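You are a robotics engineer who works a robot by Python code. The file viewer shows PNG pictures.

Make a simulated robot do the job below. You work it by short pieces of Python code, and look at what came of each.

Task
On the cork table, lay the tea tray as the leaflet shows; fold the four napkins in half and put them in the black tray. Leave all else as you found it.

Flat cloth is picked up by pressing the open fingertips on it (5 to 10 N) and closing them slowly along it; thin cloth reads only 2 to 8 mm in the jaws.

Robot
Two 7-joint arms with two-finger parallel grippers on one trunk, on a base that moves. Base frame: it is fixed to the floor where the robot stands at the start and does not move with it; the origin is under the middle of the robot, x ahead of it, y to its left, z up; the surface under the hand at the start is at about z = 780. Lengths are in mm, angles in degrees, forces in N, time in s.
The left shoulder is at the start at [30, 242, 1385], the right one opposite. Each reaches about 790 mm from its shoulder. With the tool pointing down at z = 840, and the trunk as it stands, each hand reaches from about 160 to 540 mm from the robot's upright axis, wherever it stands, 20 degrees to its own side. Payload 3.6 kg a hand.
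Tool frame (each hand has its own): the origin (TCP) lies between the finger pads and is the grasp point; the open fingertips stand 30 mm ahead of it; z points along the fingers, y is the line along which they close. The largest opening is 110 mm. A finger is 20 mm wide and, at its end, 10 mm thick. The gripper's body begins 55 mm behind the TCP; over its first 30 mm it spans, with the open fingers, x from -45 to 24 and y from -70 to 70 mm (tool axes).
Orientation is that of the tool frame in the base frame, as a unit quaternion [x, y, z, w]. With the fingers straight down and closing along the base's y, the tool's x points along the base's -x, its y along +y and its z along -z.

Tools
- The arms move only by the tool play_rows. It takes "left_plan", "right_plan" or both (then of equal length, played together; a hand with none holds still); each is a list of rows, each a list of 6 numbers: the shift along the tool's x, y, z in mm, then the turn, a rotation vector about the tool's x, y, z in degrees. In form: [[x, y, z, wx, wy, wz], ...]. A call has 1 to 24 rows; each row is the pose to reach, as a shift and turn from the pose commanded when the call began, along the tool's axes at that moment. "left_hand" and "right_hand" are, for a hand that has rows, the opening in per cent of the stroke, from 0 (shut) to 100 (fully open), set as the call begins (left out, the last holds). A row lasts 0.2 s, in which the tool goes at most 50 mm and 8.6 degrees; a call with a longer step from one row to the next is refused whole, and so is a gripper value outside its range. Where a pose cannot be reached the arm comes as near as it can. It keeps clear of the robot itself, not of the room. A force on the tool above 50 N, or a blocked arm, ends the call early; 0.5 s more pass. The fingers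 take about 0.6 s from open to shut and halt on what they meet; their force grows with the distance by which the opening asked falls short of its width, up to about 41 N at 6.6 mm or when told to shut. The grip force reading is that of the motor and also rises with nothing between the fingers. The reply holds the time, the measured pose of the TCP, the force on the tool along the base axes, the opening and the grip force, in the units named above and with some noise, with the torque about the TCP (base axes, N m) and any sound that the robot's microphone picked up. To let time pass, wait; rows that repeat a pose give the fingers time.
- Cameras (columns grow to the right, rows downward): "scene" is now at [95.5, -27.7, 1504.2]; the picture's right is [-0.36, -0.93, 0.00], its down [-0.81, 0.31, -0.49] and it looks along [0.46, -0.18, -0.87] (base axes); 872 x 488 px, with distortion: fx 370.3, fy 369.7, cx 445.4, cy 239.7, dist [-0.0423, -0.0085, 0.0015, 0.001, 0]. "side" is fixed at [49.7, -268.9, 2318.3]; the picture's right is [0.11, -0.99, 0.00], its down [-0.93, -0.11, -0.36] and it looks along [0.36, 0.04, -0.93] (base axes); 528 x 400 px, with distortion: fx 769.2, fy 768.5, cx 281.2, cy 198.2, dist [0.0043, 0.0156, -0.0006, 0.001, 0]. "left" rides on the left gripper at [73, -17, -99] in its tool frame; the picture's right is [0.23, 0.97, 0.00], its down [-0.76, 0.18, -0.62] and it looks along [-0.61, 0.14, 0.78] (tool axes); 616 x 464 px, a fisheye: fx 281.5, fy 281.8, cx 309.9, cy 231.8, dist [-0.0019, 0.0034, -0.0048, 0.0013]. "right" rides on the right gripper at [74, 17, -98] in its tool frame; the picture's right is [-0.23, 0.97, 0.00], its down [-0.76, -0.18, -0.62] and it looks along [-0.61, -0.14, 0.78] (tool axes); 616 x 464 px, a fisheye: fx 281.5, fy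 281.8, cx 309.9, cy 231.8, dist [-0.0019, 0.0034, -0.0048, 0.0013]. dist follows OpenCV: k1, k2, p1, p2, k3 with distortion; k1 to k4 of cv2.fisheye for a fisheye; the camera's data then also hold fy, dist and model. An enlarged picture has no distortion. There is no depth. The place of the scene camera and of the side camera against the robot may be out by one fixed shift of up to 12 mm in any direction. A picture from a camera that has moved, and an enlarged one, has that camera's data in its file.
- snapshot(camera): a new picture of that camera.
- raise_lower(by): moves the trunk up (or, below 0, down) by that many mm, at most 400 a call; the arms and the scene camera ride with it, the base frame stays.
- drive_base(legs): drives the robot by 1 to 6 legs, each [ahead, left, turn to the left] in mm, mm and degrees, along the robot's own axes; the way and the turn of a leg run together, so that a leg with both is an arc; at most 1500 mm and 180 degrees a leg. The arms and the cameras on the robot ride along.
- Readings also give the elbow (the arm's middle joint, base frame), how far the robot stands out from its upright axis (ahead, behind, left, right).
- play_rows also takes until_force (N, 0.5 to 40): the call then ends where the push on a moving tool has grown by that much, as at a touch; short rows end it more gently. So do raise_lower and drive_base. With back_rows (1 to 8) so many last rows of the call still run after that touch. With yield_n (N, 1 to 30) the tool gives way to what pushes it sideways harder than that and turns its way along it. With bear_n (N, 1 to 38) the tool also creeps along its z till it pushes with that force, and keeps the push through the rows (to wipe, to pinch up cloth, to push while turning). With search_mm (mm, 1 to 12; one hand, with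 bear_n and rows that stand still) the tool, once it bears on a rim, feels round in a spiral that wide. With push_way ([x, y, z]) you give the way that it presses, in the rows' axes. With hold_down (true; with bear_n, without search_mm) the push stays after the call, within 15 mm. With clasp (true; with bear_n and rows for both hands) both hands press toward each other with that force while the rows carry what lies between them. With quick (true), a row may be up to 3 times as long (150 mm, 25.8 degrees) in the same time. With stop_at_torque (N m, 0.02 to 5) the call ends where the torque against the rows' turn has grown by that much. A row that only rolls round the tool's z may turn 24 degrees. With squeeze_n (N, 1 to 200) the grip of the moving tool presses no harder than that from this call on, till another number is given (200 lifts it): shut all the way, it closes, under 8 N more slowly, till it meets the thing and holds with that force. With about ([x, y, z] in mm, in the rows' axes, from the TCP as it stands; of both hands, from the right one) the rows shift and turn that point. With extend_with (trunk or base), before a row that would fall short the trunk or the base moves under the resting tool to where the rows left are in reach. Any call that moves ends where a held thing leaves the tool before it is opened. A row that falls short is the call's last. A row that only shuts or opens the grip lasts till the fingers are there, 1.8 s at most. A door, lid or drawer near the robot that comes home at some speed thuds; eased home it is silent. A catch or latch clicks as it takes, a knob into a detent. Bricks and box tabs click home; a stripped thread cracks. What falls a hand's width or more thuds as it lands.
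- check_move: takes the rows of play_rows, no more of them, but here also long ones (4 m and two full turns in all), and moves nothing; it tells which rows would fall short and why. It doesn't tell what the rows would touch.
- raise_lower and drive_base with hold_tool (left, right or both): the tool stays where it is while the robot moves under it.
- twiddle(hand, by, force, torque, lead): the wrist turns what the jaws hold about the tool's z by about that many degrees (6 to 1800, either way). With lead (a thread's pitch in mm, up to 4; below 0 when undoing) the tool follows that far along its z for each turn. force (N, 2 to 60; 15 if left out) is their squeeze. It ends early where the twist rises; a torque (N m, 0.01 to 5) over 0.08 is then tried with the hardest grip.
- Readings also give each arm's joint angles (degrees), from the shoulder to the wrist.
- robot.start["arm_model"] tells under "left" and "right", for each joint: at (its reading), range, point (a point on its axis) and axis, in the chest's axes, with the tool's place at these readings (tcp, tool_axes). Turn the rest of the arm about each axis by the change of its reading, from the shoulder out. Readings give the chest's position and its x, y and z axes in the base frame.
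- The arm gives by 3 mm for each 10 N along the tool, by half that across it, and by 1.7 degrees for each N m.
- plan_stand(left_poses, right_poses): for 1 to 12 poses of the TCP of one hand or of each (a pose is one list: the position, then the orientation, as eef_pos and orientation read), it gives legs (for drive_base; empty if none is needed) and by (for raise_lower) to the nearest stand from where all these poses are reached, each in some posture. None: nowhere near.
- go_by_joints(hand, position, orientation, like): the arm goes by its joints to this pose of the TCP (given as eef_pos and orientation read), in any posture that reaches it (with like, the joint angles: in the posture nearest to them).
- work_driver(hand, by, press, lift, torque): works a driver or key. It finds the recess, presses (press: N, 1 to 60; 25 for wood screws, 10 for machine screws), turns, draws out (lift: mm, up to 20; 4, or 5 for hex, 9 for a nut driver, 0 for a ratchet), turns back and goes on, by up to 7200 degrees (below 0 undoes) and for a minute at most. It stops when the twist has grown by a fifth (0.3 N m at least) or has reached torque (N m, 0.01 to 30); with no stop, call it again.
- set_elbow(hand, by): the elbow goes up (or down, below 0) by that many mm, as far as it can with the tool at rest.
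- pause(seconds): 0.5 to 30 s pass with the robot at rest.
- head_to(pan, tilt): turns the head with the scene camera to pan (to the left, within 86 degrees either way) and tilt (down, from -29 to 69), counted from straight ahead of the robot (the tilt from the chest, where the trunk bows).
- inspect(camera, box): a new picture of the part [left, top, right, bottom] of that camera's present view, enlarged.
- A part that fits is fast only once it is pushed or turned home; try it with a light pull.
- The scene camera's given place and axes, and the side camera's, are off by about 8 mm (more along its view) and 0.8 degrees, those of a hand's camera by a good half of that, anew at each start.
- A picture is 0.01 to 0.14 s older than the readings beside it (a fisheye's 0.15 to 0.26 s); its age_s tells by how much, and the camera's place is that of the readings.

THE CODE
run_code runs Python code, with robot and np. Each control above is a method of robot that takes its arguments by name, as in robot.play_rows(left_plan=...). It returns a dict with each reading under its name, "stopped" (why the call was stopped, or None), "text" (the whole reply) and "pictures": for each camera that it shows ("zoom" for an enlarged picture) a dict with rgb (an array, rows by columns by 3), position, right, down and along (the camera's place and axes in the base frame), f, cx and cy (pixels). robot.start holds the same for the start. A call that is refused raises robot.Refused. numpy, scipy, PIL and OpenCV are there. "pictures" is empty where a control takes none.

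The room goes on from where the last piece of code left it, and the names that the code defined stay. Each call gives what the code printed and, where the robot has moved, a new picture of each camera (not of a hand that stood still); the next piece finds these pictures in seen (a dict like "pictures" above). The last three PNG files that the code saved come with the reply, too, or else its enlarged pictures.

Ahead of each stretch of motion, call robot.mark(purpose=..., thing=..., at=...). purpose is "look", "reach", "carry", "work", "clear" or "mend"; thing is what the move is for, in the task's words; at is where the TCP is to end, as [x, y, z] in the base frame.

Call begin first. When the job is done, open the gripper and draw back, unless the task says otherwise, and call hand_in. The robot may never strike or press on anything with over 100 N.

Request:
begin()

```text
The code runs in /workdir/runs/start0.
time_s: 0.0
left_eef_pos: [405.5, 46.6, 1012.8]
left_orientation: [0.001, 1.0, -0.001, -0.004]
left_ft_force: [0.0, 0.0, 0.0]
left_torque: [0.0, 0.0, 0.0]
left_finger_gap: 110.2
left_grasp_force: 0.1
left_joint angles: [23.5, -8.7, -27.4, 91.2, 118.4, 153.6, 144.8]
left_elbow: [168.0, 180.9, 1110.0]
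right_eef_pos: [368.3, -294.6, 917.4]
right_orientation: [-0.001, 1.0, 0.001, -0.005]
right_ft_force: [0.0, 0.0, 0.0]
right_torque: [0.0, 0.0, 0.0]
right_finger_gap: 110.2
right_grasp_force: 0.0
right_joint angles: [8.1, -6.4, 16.0, 97.0, 126.5, 127.6, 117.5]
right_elbow: [93.1, -214.8, 1079.1]
trunk travel left (down, up): [-499.0, 264.0]
robot x, y, heading: [-1.4, 0.3, 0.0]
stands out: [470.0, 270.0, 300.0, 370.0]
chest position: [10.6, -0.1, 1385.2]
chest axes: [[0.9996, 0.0, -0.0285], [0.0, 1.0, 0.0001], [0.0285, -0.0001, 0.9996]]
head pan, tilt: [-21.0, 60.6]
at 0 s; pictures: scene, right, left, side
```

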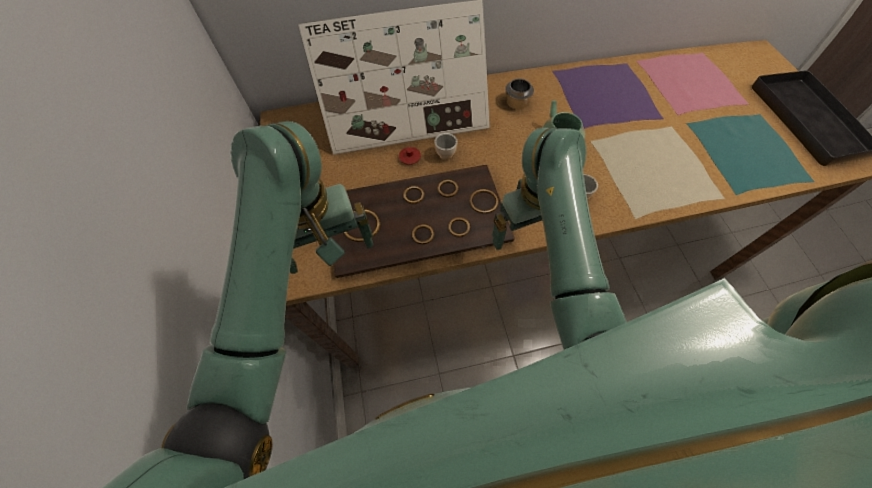

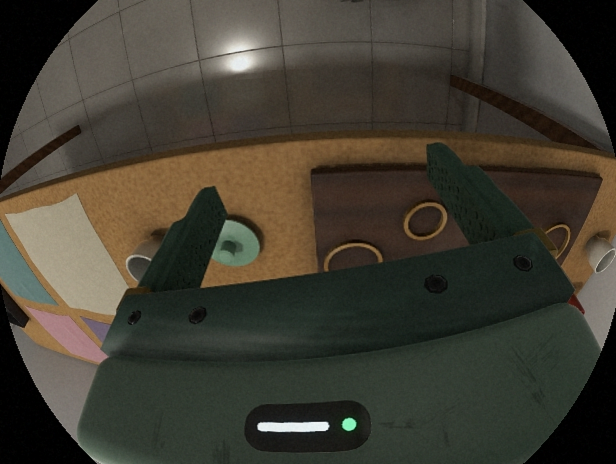

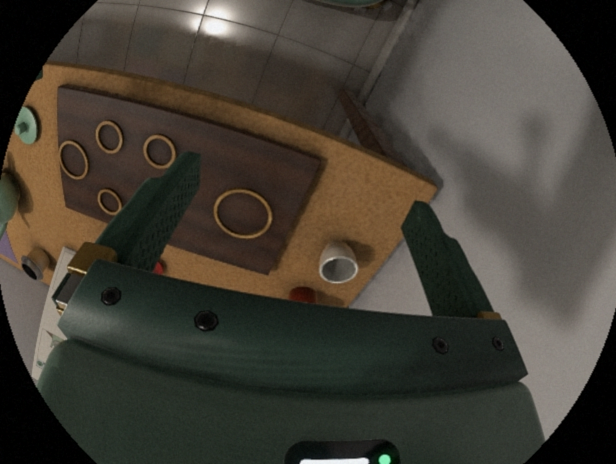

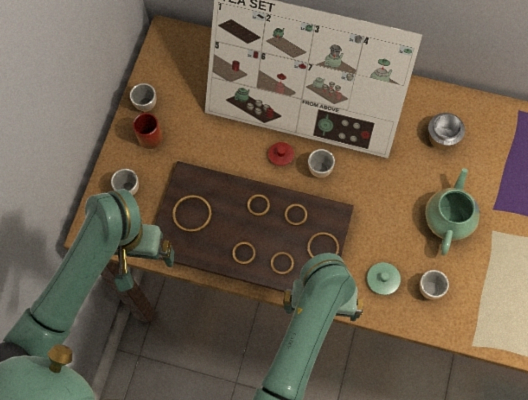

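```python
r=robot.inspect(camera="scene", box=[290,0,500,160])
print(r['text'])
r=robot.inspect(camera="side", box=[195,0,430,165])
print(r['text'])
print(robot.start.keys())
print({k:v for k,v in robot.start['pictures']['scene'].items() if k!='rgb'})
```

```text
2.89 times; it has an f, cx and cy of its own
2.25 times; it has an f, cx and cy of its own
dict_keys(['stopped', 'text', 'time_s', 'left_eef_pos', 'left_orientation', 'left_ft_force', 'left_torque', 'left_finger_gap', 'left_grasp_force', 'left_joint angles', 'left_elbow', 'right_eef_pos', 'right_orientation', 'right_ft_force', 'right_torque', 'right_finger_gap', 'right_grasp_force', 'right_joint angles', 'right_elbow', 'trunk travel left (down, up)', 'robot x, y, heading', 'stands out', 'chest position', 'chest axes', 'head pan, tilt', 'pictures', 'arm_model'])
{'position': array([  95.5,  -27.7, 1504.2]), 'right': array([-0.3585, -0.9335,  0.    ]), 'down': array([-0.8136,  0.3124, -0.4904]), 'along': array([ 0.4578, -0.1758, -0.8715]), 'f': 370.3, 'cx': 445.4, 'cy': 239.7, 'fy': 369.7, 'dist': array([-0.0423, -0.0085,  0.0015,  0.001 ,  0.    ]), 'model': 'radial', 'age_s': 0.027}
at 0 s; pictures: 002_zoom.png, 003_zoom.png
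```

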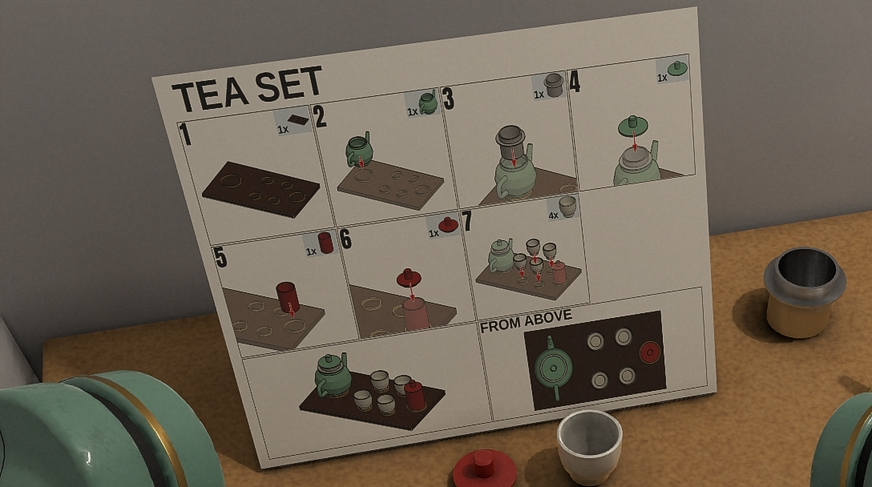

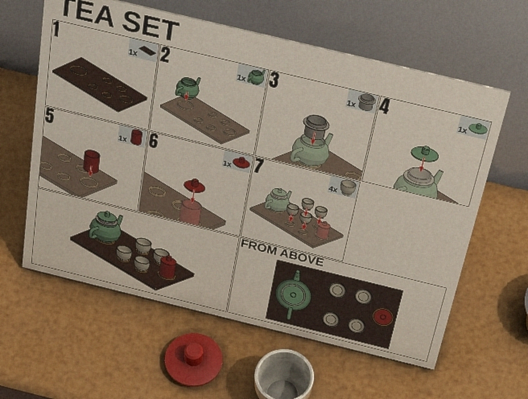

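```python
r=robot.inspect(camera="scene", box=[400,90,495,143])
r=robot.inspect(camera="scene", box=[330,100,420,155])
r=robot.inspect(camera="scene", box=[350,15,490,100])
```

```text
at 0 s; pictures: 004_zoom.png, 005_zoom.png, 006_zoom.png
```

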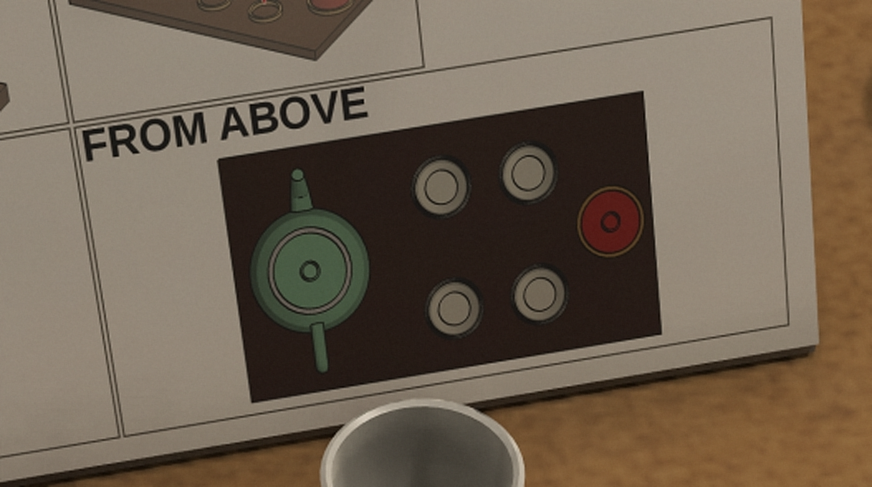

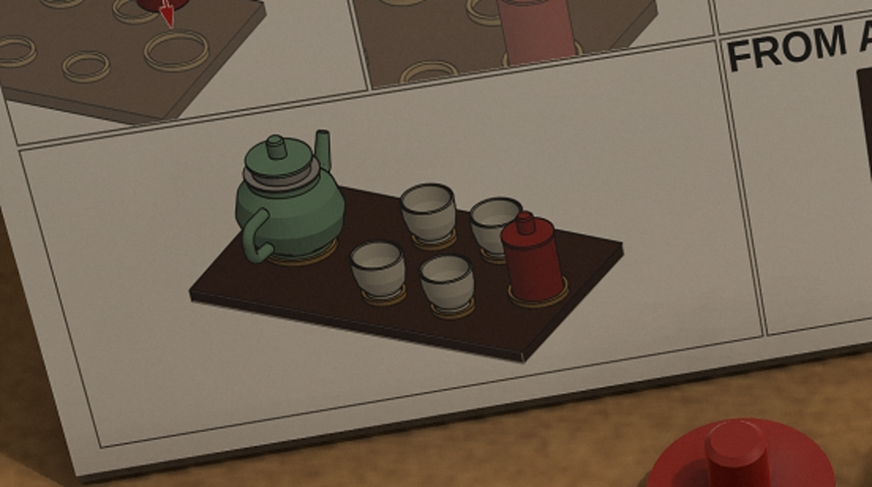

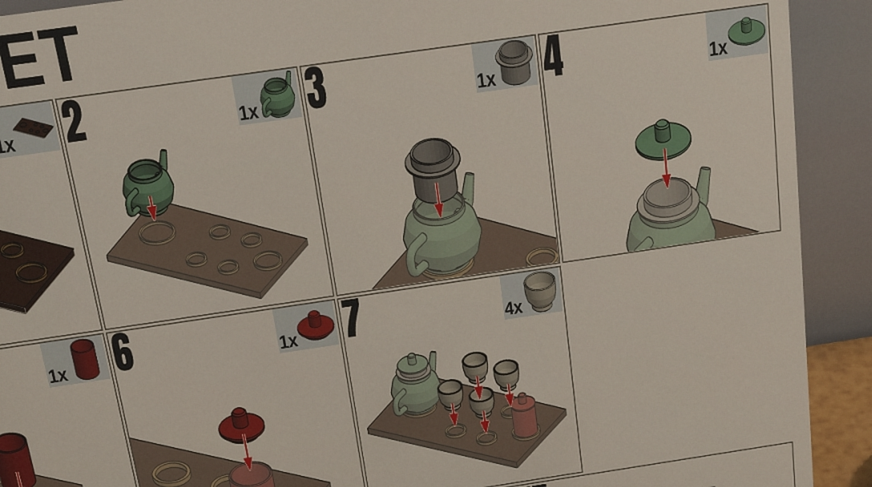

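```python
r=robot.inspect(camera="side", box=[400,100,528,260])
r=robot.inspect(camera="side", box=[340,230,480,330])
r=robot.inspect(camera="side", box=[80,70,240,220])
```

```text
at 0 s; pictures: 007_zoom.png, 008_zoom.png, 009_zoom.png
```

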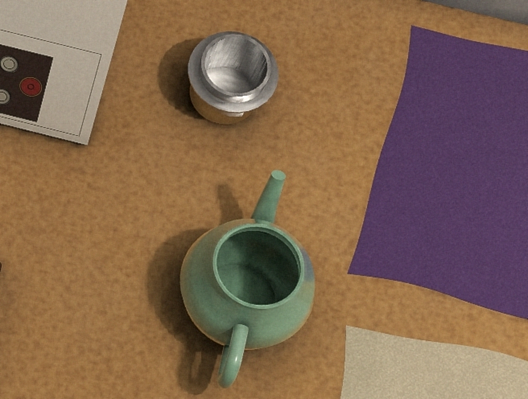

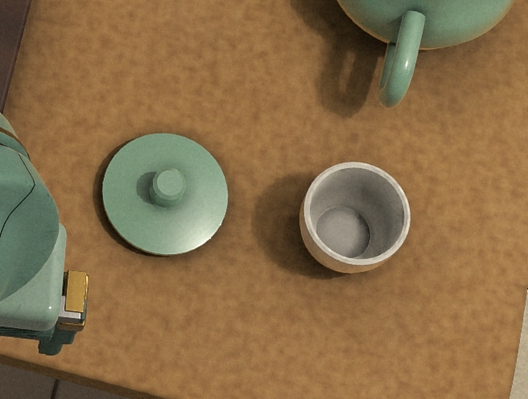

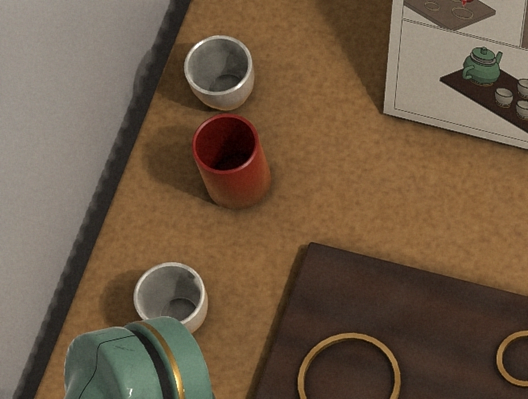

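```python
import cv2, pickle
from PIL import Image
from scipy.spatial.transform import Rotation as Rot
np.set_printoptions(precision=1, suppress=True, linewidth=150)
def axes(c): return np.array([c['right'],c['down'],c['along']],float)
def Kof(c): return np.array([[c['f'],0,c['cx']],[0,c.get('fy',c['f']),c['cy']],[0,0,1.]])
def ray(c,u,v):
    p=np.array([[[u,v]]],float); K=Kof(c)
    m=c.get('model')
    if m is None or 'dist' not in c: xy=[(u-K[0,2])/K[0,0],(v-K[1,2])/K[1,1]]
    elif m=='radial': xy=cv2.undistortPointsIter(p,K,np.array(c['dist'],float),None,None,(3,100,1e-9))[0,0]
    else:
        x=(u-K[0,2])/K[0,0]; y=(v-K[1,2])/K[1,1]; td=np.hypot(x,y); k=c['dist']; t=td
        for i in range(30): t=td/(1+k[0]*t**2+k[1]*t**4+k[2]*t**6+k[3]*t**8)
        d=np.array([x/max(td,1e-9)*np.sin(t),y/max(td,1e-9)*np.sin(t),np.cos(t)])
        return d@axes(c)
    d=np.array([xy[0],xy[1],1.])@axes(c); return d/np.linalg.norm(d)
def hit(c,u,v,z):
    d=ray(c,u,v); o=np.array(c['position'],float); return o+d*(z-o[2])/d[2]
def proj(c,P):
    P=np.atleast_2d(np.array(P,float)); q=(P-np.array(c['position']))@axes(c).T; K=Kof(c); m=c.get('model')
    if m is None or 'dist' not in c: x=q[:,0]/q[:,2]; y=q[:,1]/q[:,2]
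    elif m=='radial':
        x=q[:,0]/q[:,2]; y=q[:,1]/q[:,2]; k=c['dist']; r2=x*x+y*y; s=1+k[0]*r2+k[1]*r2**2+k[4]*r2**3
        x,y=x*s+2*k[2]*x*y+k[3]*(r2+2*x*x), y*s+k[2]*(r2+2*y*y)+2*k[3]*x*y
    else:
        r=np.hypot(q[:,0],q[:,1]); t=np.arctan2(r,q[:,2]); k=c['dist']; td=t*(1+k[0]*t**2+k[1]*t**4+k[2]*t**6+k[3]*t**8)
        x=q[:,0]/np.maximum(r,1e-9)*td; y=q[:,1]/np.maximum(r,1e-9)*td
    return np.stack([x*K[0,0]+K[0,2],y*K[1,1]+K[1,2]],1)
def tri(obs):
    A=np.zeros((3,3));b=np.zeros(3);L=[]
    for c,u,v in obs:
        d=ray(c,u,v);M=np.eye(3)-np.outer(d,d);A+=M;b+=M@np.array(c['position']);L.append((M,np.array(c['position'])))
    p=np.linalg.solve(A,b); return p,[round(float(np.linalg.norm(M@(p-o))),1) for M,o in L]
def ortho(c,x0,x1,y0,y1,z,s=2.0):
    # top view, up = +x, left = +y
    xs=x1-(np.arange(int((x1-x0)*s))+.5)/s; ys=y1-(np.arange(int((y1-y0)*s))+.5)/s
    X,Y=np.meshgrid(xs,ys,indexing='ij'); P=np.stack([X.ravel(),Y.ravel(),np.full(X.size,z)],1)
    uv=proj(c,P).astype(np.float32).reshape(X.shape+(2,))
    return cv2.remap(np.ascontiguousarray(c['rgb']),uv[...,0],uv[...,1],cv2.INTER_CUBIC)
def save(a,n): Image.fromarray(np.ascontiguousarray(a).astype(np.uint8)).save(n)
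S0=robot.start['pictures']
for k in S0: print(k,{a:b for a,b in S0[k].items() if a!='rgb'})
save(ortho(S0['scene'],0,900,-1400,400,780,0.8),'o1.png')
save(ortho(S0['side'],200,900,-700,400,780,1.2),'o2.png')
print(robot.start['arm_model'])
```

```text
scene {'position': array([  95.5,  -27.7, 1504.2]), 'right': array([-0.4, -0.9,  0. ]), 'down': array([-0.8,  0.3, -0.5]), 'along': array([ 0.5, -0.2, -0.9]), 'f': 370.3, 'cx': 445.4, 'cy': 239.7, 'fy': 369.7, 'dist': array([-0., -0.,  0.,  0.,  0.]), 'model': 'radial', 'age_s': 0.027}
right {'position': array([ 295.7, -278.4, 1017.1]), 'right': array([ 0.2,  1. , -0. ]), 'down': array([ 0.8, -0.2,  0.6]), 'along': array([ 0.6, -0.1, -0.8]), 'f': 281.5, 'cx': 309.9, 'cy': 231.8, 'fy': 281.8, 'dist': array([-0.,  0., -0.,  0.]), 'model': 'fisheye', 'age_s': 0.228}
left {'position': array([ 333.1,   29.5, 1112.7]), 'right': array([-0.2,  1. ,  0. ]), 'down': array([0.8, 0.2, 0.6]), 'along': array([ 0.6,  0.1, -0.8]), 'f': 281.5, 'cx': 309.9, 'cy': 231.8, 'fy': 281.8, 'dist': array([-0.,  0., -0.,  0.]), 'model': 'fisheye', 'age_s': 0.223}
side {'position': array([  49.7, -268.9, 2318.3]), 'right': array([ 0.1, -1. ,  0. ]), 'down': array([-0.9, -0.1, -0.4]), 'along': array([ 0.4,  0. , -0.9]), 'f': 769.2, 'cx': 281.2, 'cy': 198.2, 'fy': 768.5, 'dist': array([ 0.,  0., -0.,  0.,  0.]), 'model': 'radial', 'age_s': 0.041}
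{'left': {'at': [23.45, -8.69, -27.36, 91.24, 118.4, 153.59, 144.85], 'range': [[-66.0, 170.0], [-23.0, 147.0], [-147.0, 147.0], [2.0, 144.0], [-164.0, 164.0], [-164.0, 164.0], [-172.0, 172.0]], 'point': [[19.5, 173.8, 0.2], [19.5, 241.8, 0.2], [56.4, 227.7, -84.6], [165.3, 181.4, -270.5], [249.0, 135.2, -256.4], [401.4, 46.9, -170.8], [402.5, 46.8, -225.8]], 'axis': [[0.0, -1.0, 0.0001], [0.9172, 0.0, 0.3983], [-0.3937, 0.1512, 0.9067], [-0.475, -0.878, -0.0598], [-0.7783, 0.4508, -0.4371], [-0.5065, 0.7098, 0.4896], [-0.0193, 0.0013, 0.9998]], 'slides': [False, False, False, False, False, False, False], 'tcp': [405.1, 46.6, -360.7], 'tool_axes': [[-0.9998, 0.0024, -0.0193], [0.0024, 1.0, -0.0012], [0.0193, -0.0013, -0.9998]]}, 'right': {'at': [8.12, -6.35, 16.04, 96.95, 126.47, 127.59, 117.48], 'range': [[-66.0, 170.0], [-23.0, 147.0], [-147.0, 147.0], [2.0, 144.0], [-164.0, 164.0], [-164.0, 164.0], [-172.0, 172.0]], 'point': [[19.5, -173.6, 0.3], [19.5, -241.6, 0.3], [32.7, -231.3, -91.8], [91.3, -215.1, -303.6], [184.6, -239.2, -311.0], [367.1, -295.2, -267.1], [368.1, -295.1, -322.1]], 'axis': [[0.0, -1.0, 0.0001], [-0.9899, 0.0, -0.1416], [0.1408, 0.1106, -0.9838], [-0.2585, -0.9552, -0.1443], [0.9316, -0.286, 0.2242], [0.7769, 0.4019, -0.4847], [0.0189, 0.0023, -0.9998]], 'slides': [False, False, False, False, False, False, False], 'tcp': [370.7, -294.8, -457.1], 'tool_axes': [[-0.9998, -0.0016, -0.0189], [-0.0016, 1.0, 0.0023], [0.0189, 0.0023, -0.9998]]}}
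at 0 s; pictures: o1.png, o2.png
```

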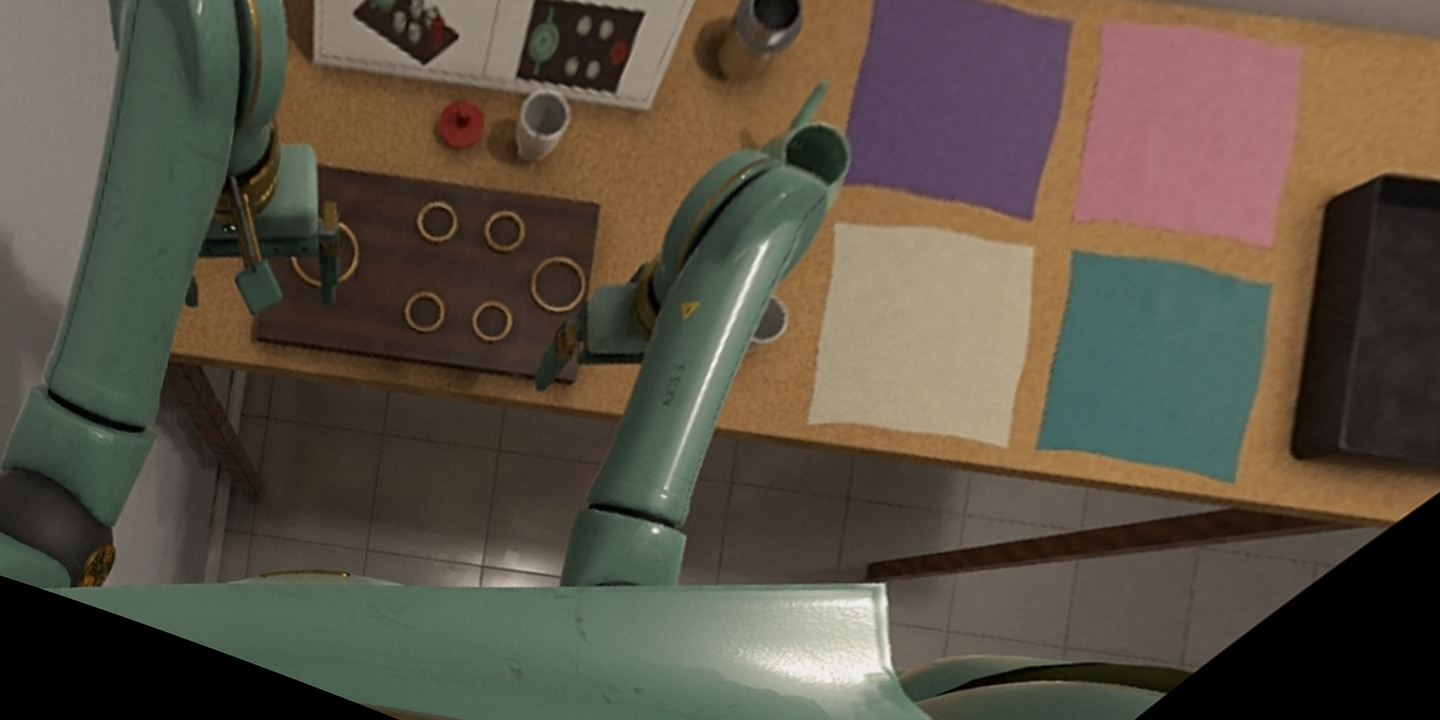

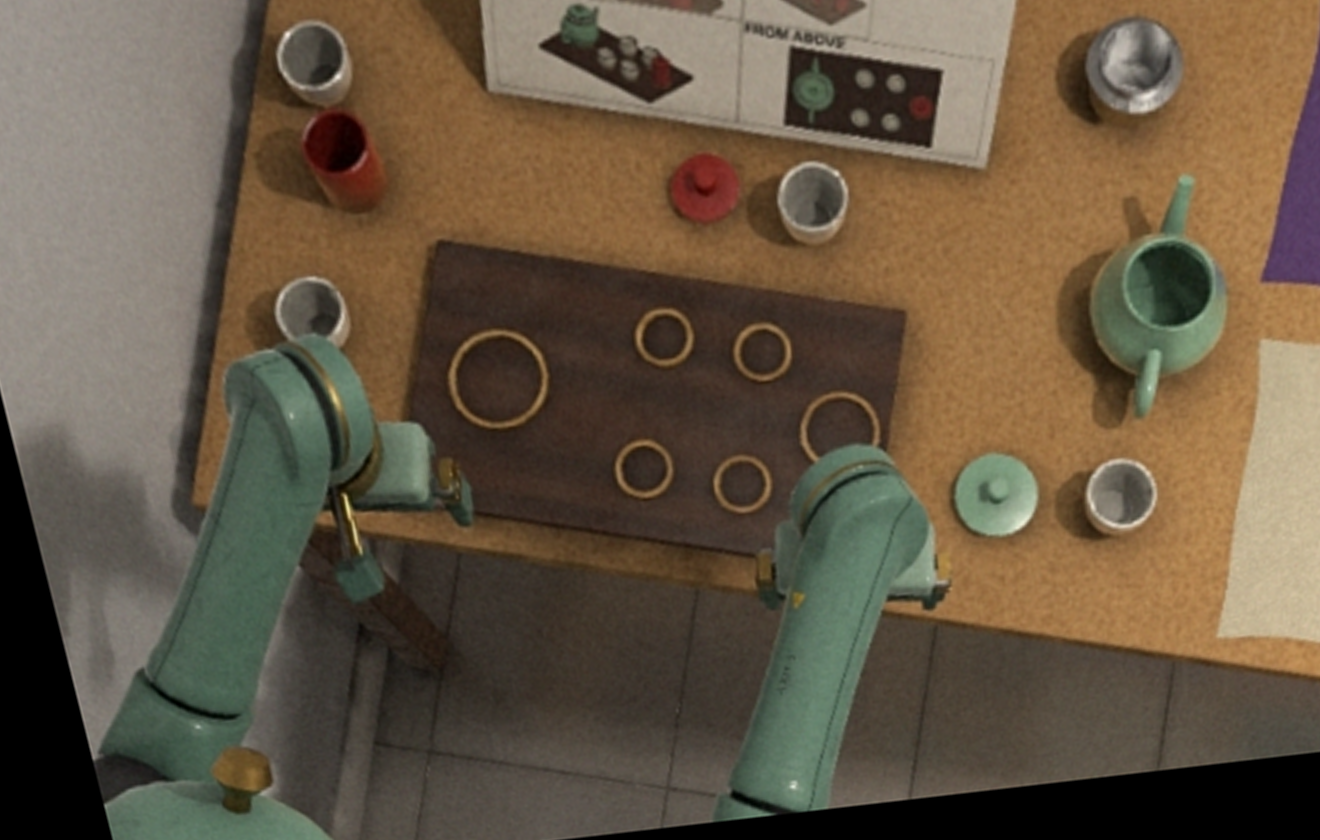

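```python
def zoom_at(cam,P,w_px,base=None):
    c=base if base is not None else robot.snapshot(camera=cam)['pictures'][cam]
    H,W=c['rgb'].shape[:2]
    u,v=proj(c,P)[0]; h=w_px*H/W
    l=min(max(u-w_px/2,0),W-w_px); t=min(max(v-h/2,0),H-h)
    return robot.inspect(camera=cam,box=[int(round(l)),int(round(t)),int(round(l+w_px)),int(round(t+h))])['pictures']['zoom']
Z={}
things={'pot':[640,-565,830],'str':[835,-545,810],'glid':[488,-430,790],'cupR':[485,-533,810],'cupM':[720,-275,810],'rlid':[742,-187,790],'caddy':[750,105,820],'cupF':[830,130,810],'cupN':[625,135,810],'ringP':[580,-15,795],'ringC':[540,-297,795],'rings':[555,-185,795]}
for k,p in things.items():
    Z['side',k]=zoom_at('side',p,88 if k not in('pot','rings') else 130,S0['side'])
    Z['scene',k]=zoom_at('scene',p,145,S0['scene'])
print({a:b for a,b in Z['side','pot'].items() if a!='rgb'})
def sheet(ims,cols):
    h=max(i.shape[0] for i in ims); w=max(i.shape[1] for i in ims); rows=(len(ims)+cols-1)//cols
    o=np.zeros((rows*h,cols*w,3),np.uint8)
    for n,i in enumerate(ims): o[n//cols*h:n//cols*h+i.shape[0],n%cols*w:n%cols*w+i.shape[1]]=i
    return o
save(sheet([Z['side',k]['rgb'] for k in list(things)[:6]],3),'a.png')
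save(sheet([Z['side',k]['rgb'] for k in list(things)[6:]],3),'b.png')
save(sheet([Z['scene',k]['rgb'] for k in ['pot','str','cupM','rings']],2),'c.png')
```

```text
{'position': array([  49.7, -268.9, 2318.3]), 'right': array([ 0.1, -1. ,  0. ]), 'down': array([-0.9, -0.1, -0.4]), 'along': array([ 0.4,  0. , -0.9]), 'f': 3100.2, 'cx': -443.8, 'cy': 161.9, 'age_s': 0.041}
at 0 s; pictures: a.png, b.png, c.png
```

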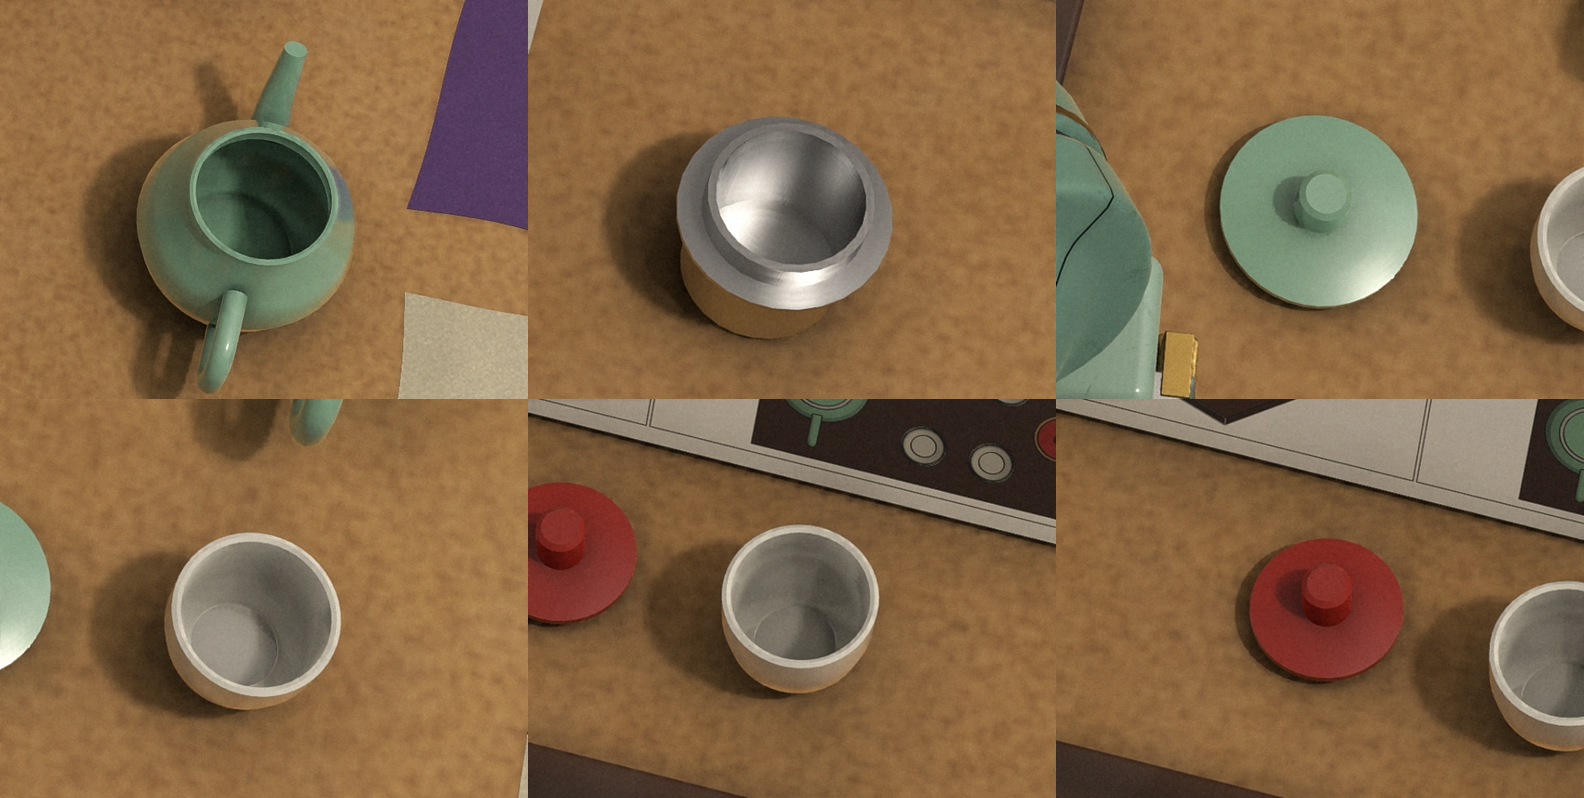

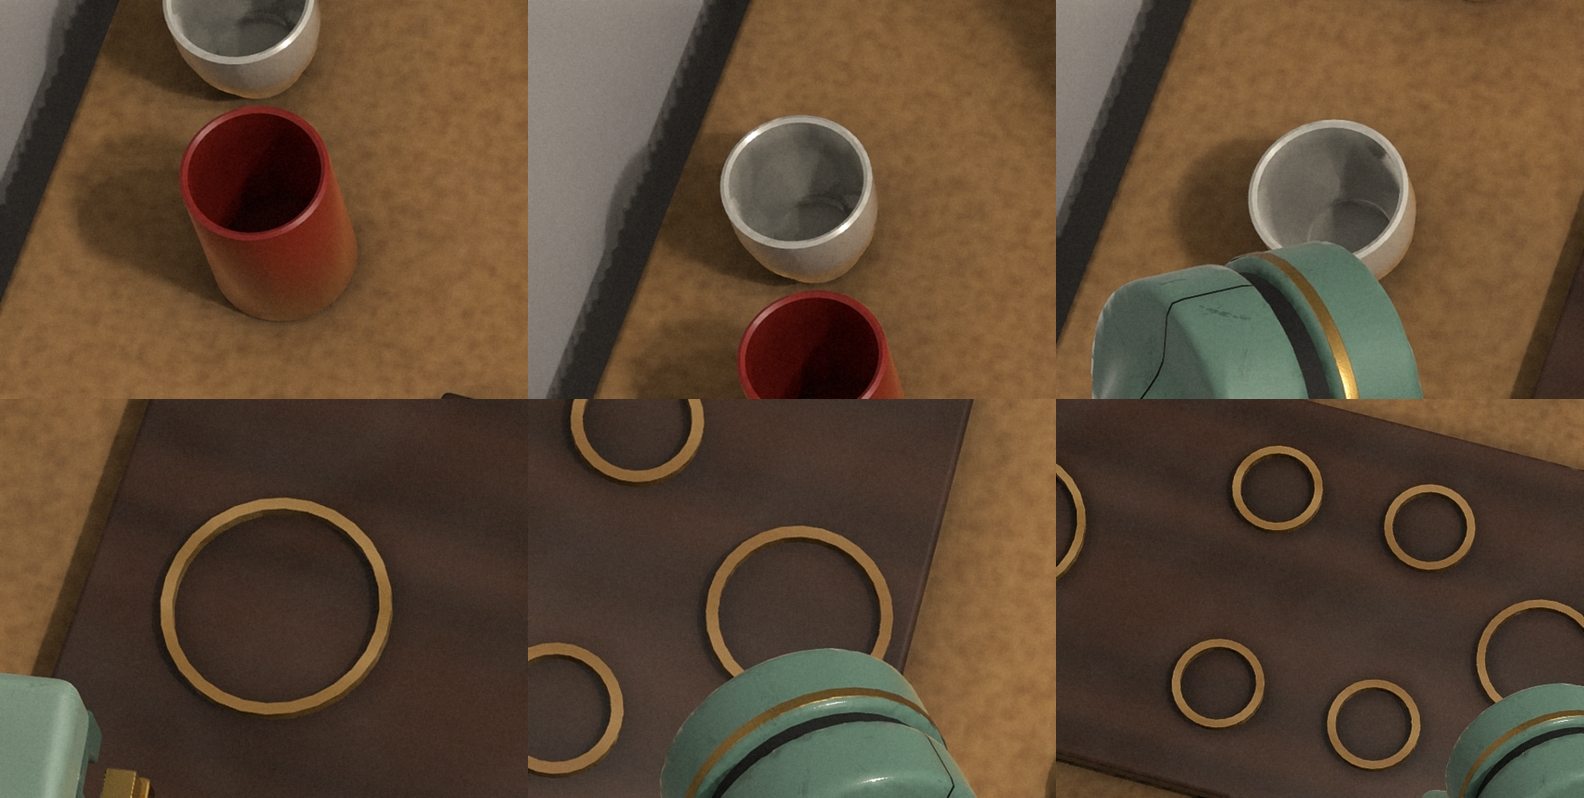

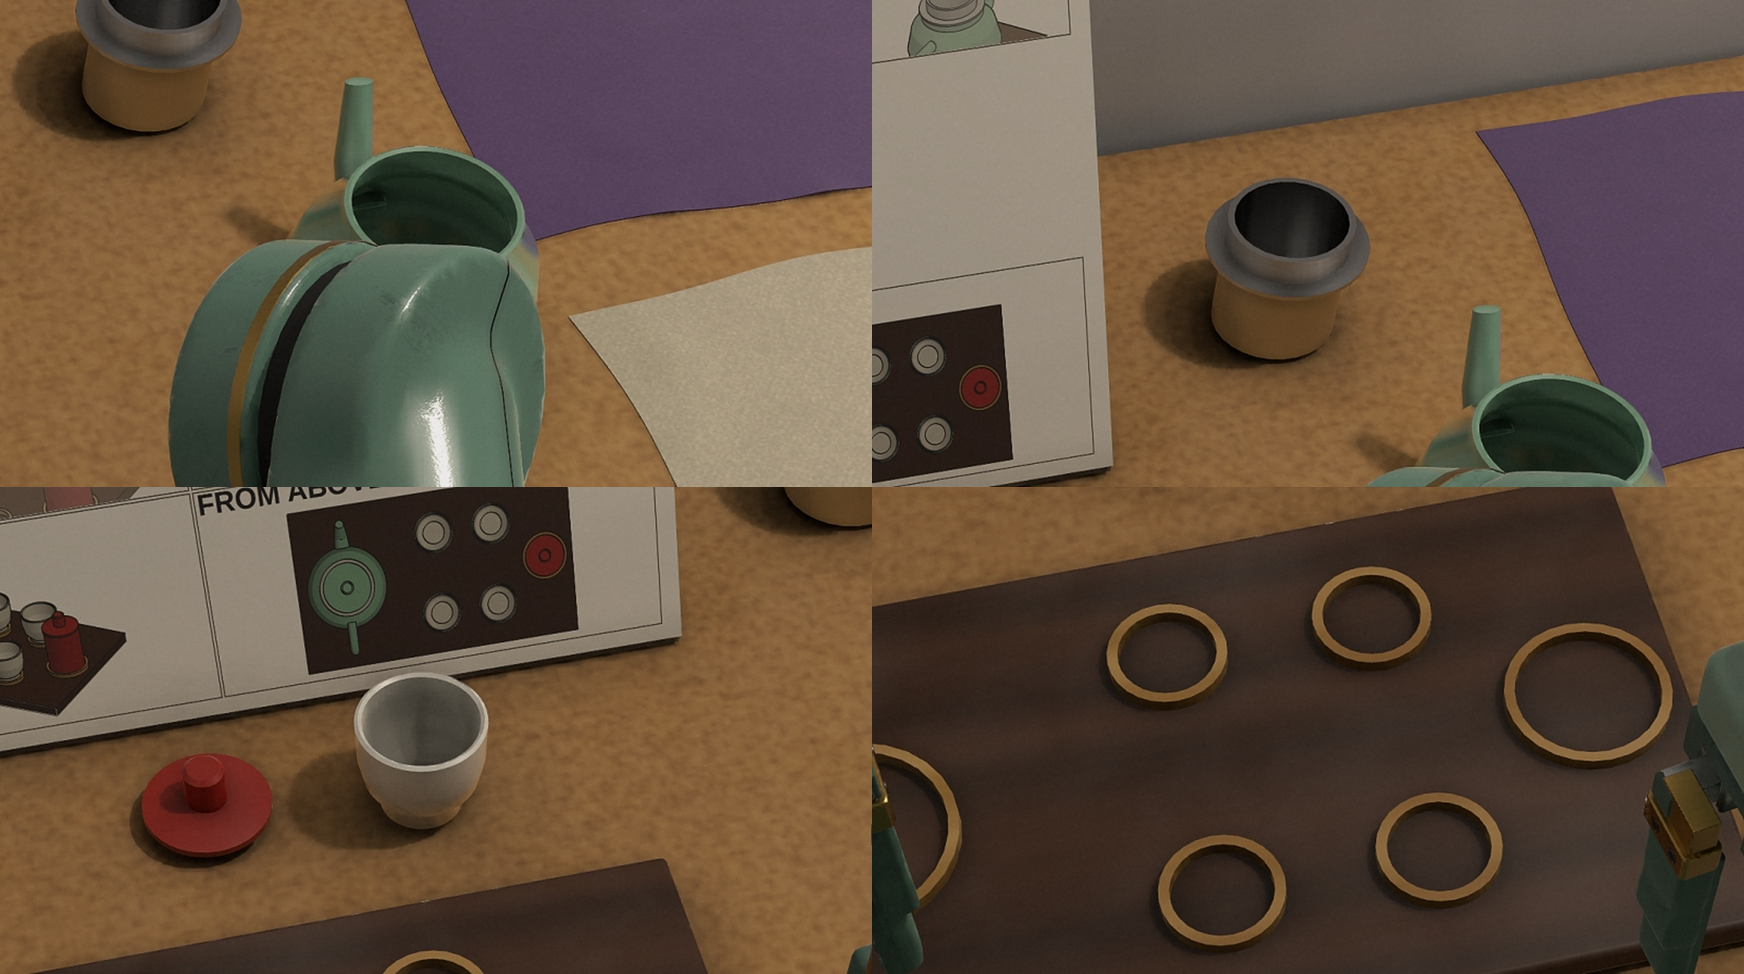

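```python
ZL=robot.inspect(camera='left',box=[40,60,360,300])['pictures']['zoom']
ZR=robot.inspect(camera='right',box=[190,130,480,300])['pictures']['zoom']
print({a:b for a,b in ZL.items() if a!='rgb'})
print({a:b for a,b in ZR.items() if a!='rgb'})
save(ZL['rgb'],'a.png');save(ZR['rgb'],'b.png')
save(sheet([ortho(S0[k],380,900,-700,260,795,0.9) for k in ['left','right','scene','side']],2),'c.png')
```

```text
{'position': array([ 333.1,   29.5, 1112.7]), 'right': array([-0.2,  1. ,  0. ]), 'down': array([0.8, 0.2, 0.6]), 'along': array([ 0.6,  0.1, -0.8]), 'f': 244.7, 'cx': 524.5, 'cy': 524.5, 'age_s': 0.223}
{'position': array([ 295.7, -278.4, 1017.1]), 'right': array([ 0.2,  1. , -0. ]), 'down': array([ 0.8, -0.2,  0.6]), 'along': array([ 0.6, -0.1, -0.8]), 'f': 510.5, 'cx': 243.3, 'cy': 346.9, 'age_s': 0.228}
at 0 s; pictures: a.png, b.png, c.png
```

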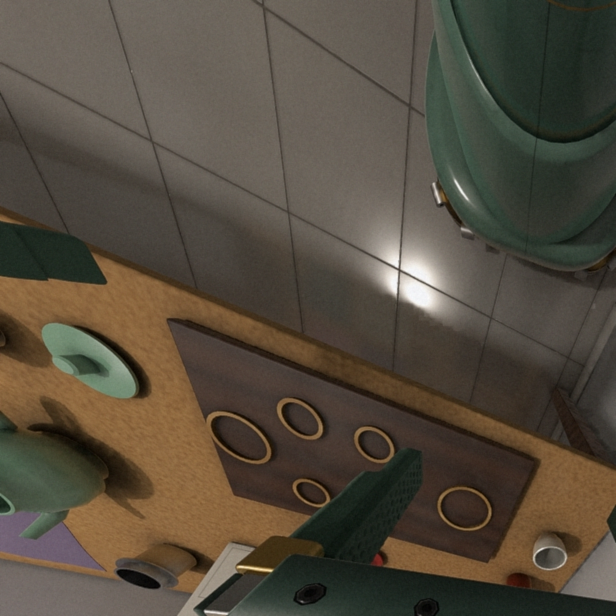

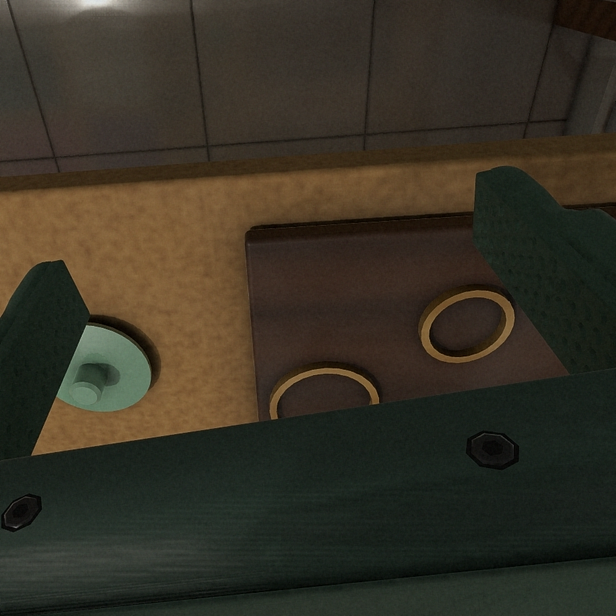

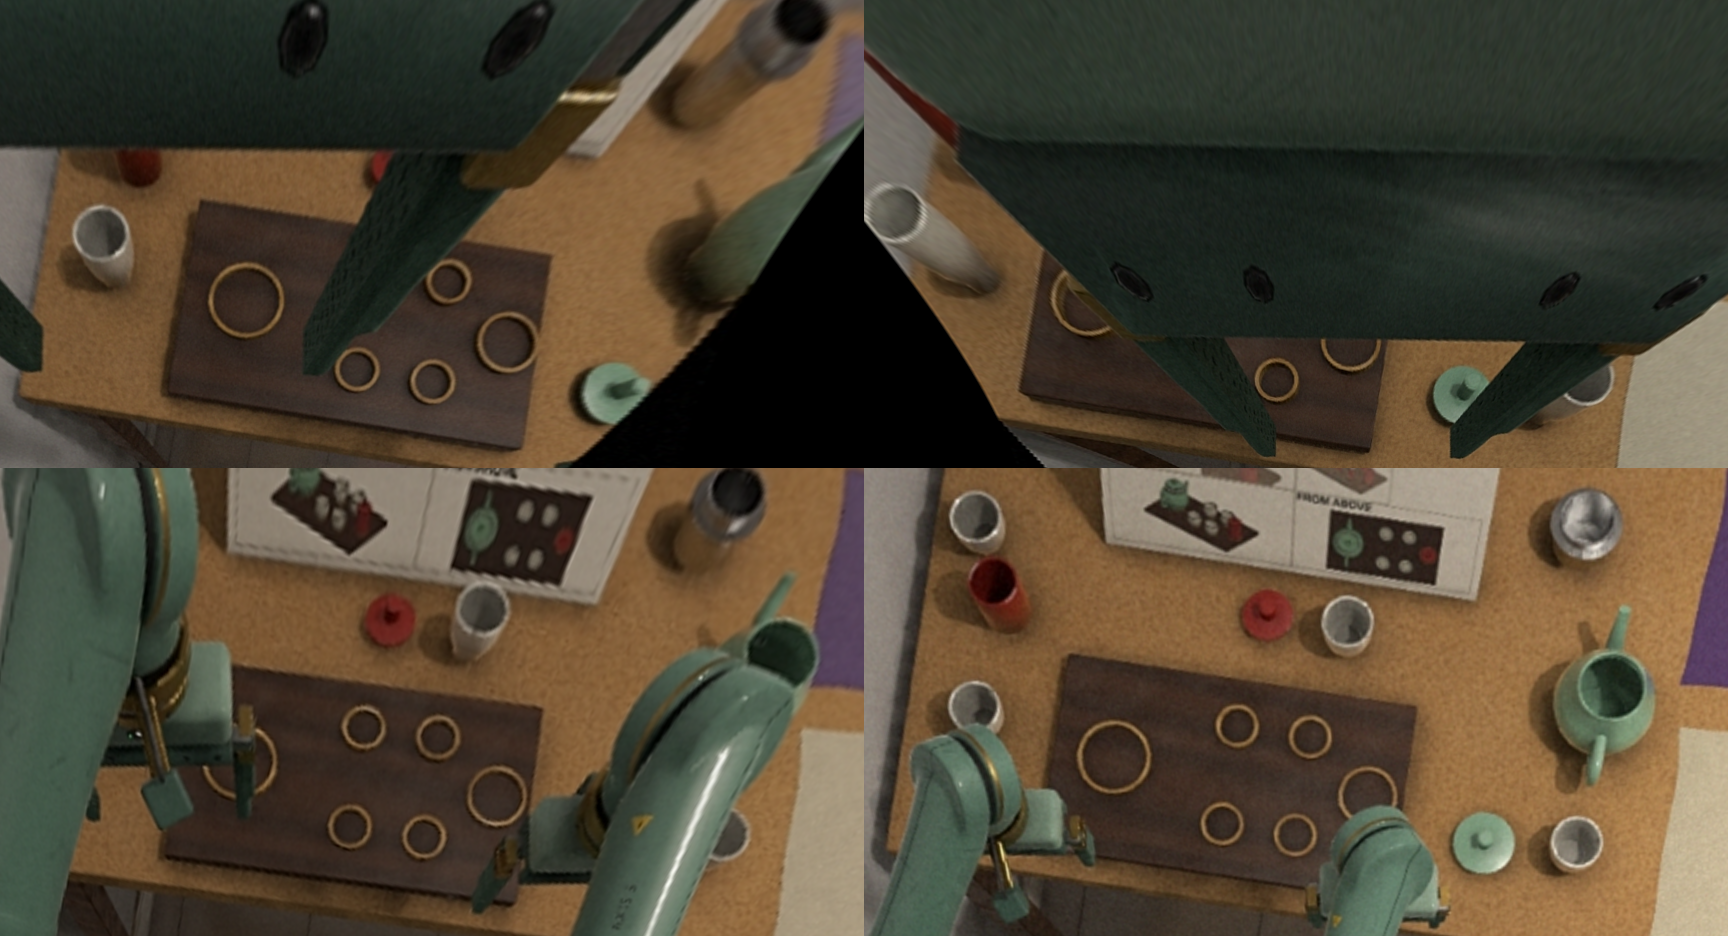

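```python
for uv in [(540,268),(500,252),(460,220),(432,180),(427,100),(600,270)]:
    print(uv,[hit(ZL,*uv,z) for z in (50,200,300)])
print([ (hit(ZL,540,142,z)) for z in (300,500,700)])
a=robot.inspect(camera='left',box=[0,140,70,290])['pictures']['zoom']
b=robot.inspect(camera='left',box=[200,0,460,60])['pictures']['zoom']
c=robot.inspect(camera='right',box=[200,0,460,60])['pictures']['zoom']
d=robot.inspect(camera='side',box=[0,200,264,400])['pictures']['zoom']
save(sheet([a['rgb'],b['rgb'],c['rgb'],d['rgb']],2),'a.png')
ZB=(a,b,c,d)
```

```text
(540, 268) [array([169.4,  41.3,  50. ]), array([192.5,  39.6, 200. ]), array([207.9,  38.5, 300. ])]
(500, 252) [array([164.1, -82.2,  50. ]), array([188. , -66.5, 200. ]), array([203.9, -55.9, 300. ])]
(460, 220) [array([ 129.2, -201.1,   50. ]), array([ 158. , -168.6,  200. ]), array([ 177.2, -146.9,  300. ])]
(432, 180) [array([  77.5, -277.2,   50. ]), array([ 113.5, -233.9,  200. ]), array([ 137.6, -205.1,  300. ])]
(427, 100) [array([ -36.1, -288.4,   50. ]), array([  16. , -243.6,  200. ]), array([  50.7, -213.6,  300. ])]
(600, 270) [array([132.4, 220.3,  50. ]), array([160.8, 193.3, 200. ]), array([179.7, 175.4, 300. ])]
[array([ 46.7,  -5.3, 300. ]), array([117.2,   3.3, 500. ]), array([187.7,  11.8, 700. ])]
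at 0 s; pictures: a.png
```

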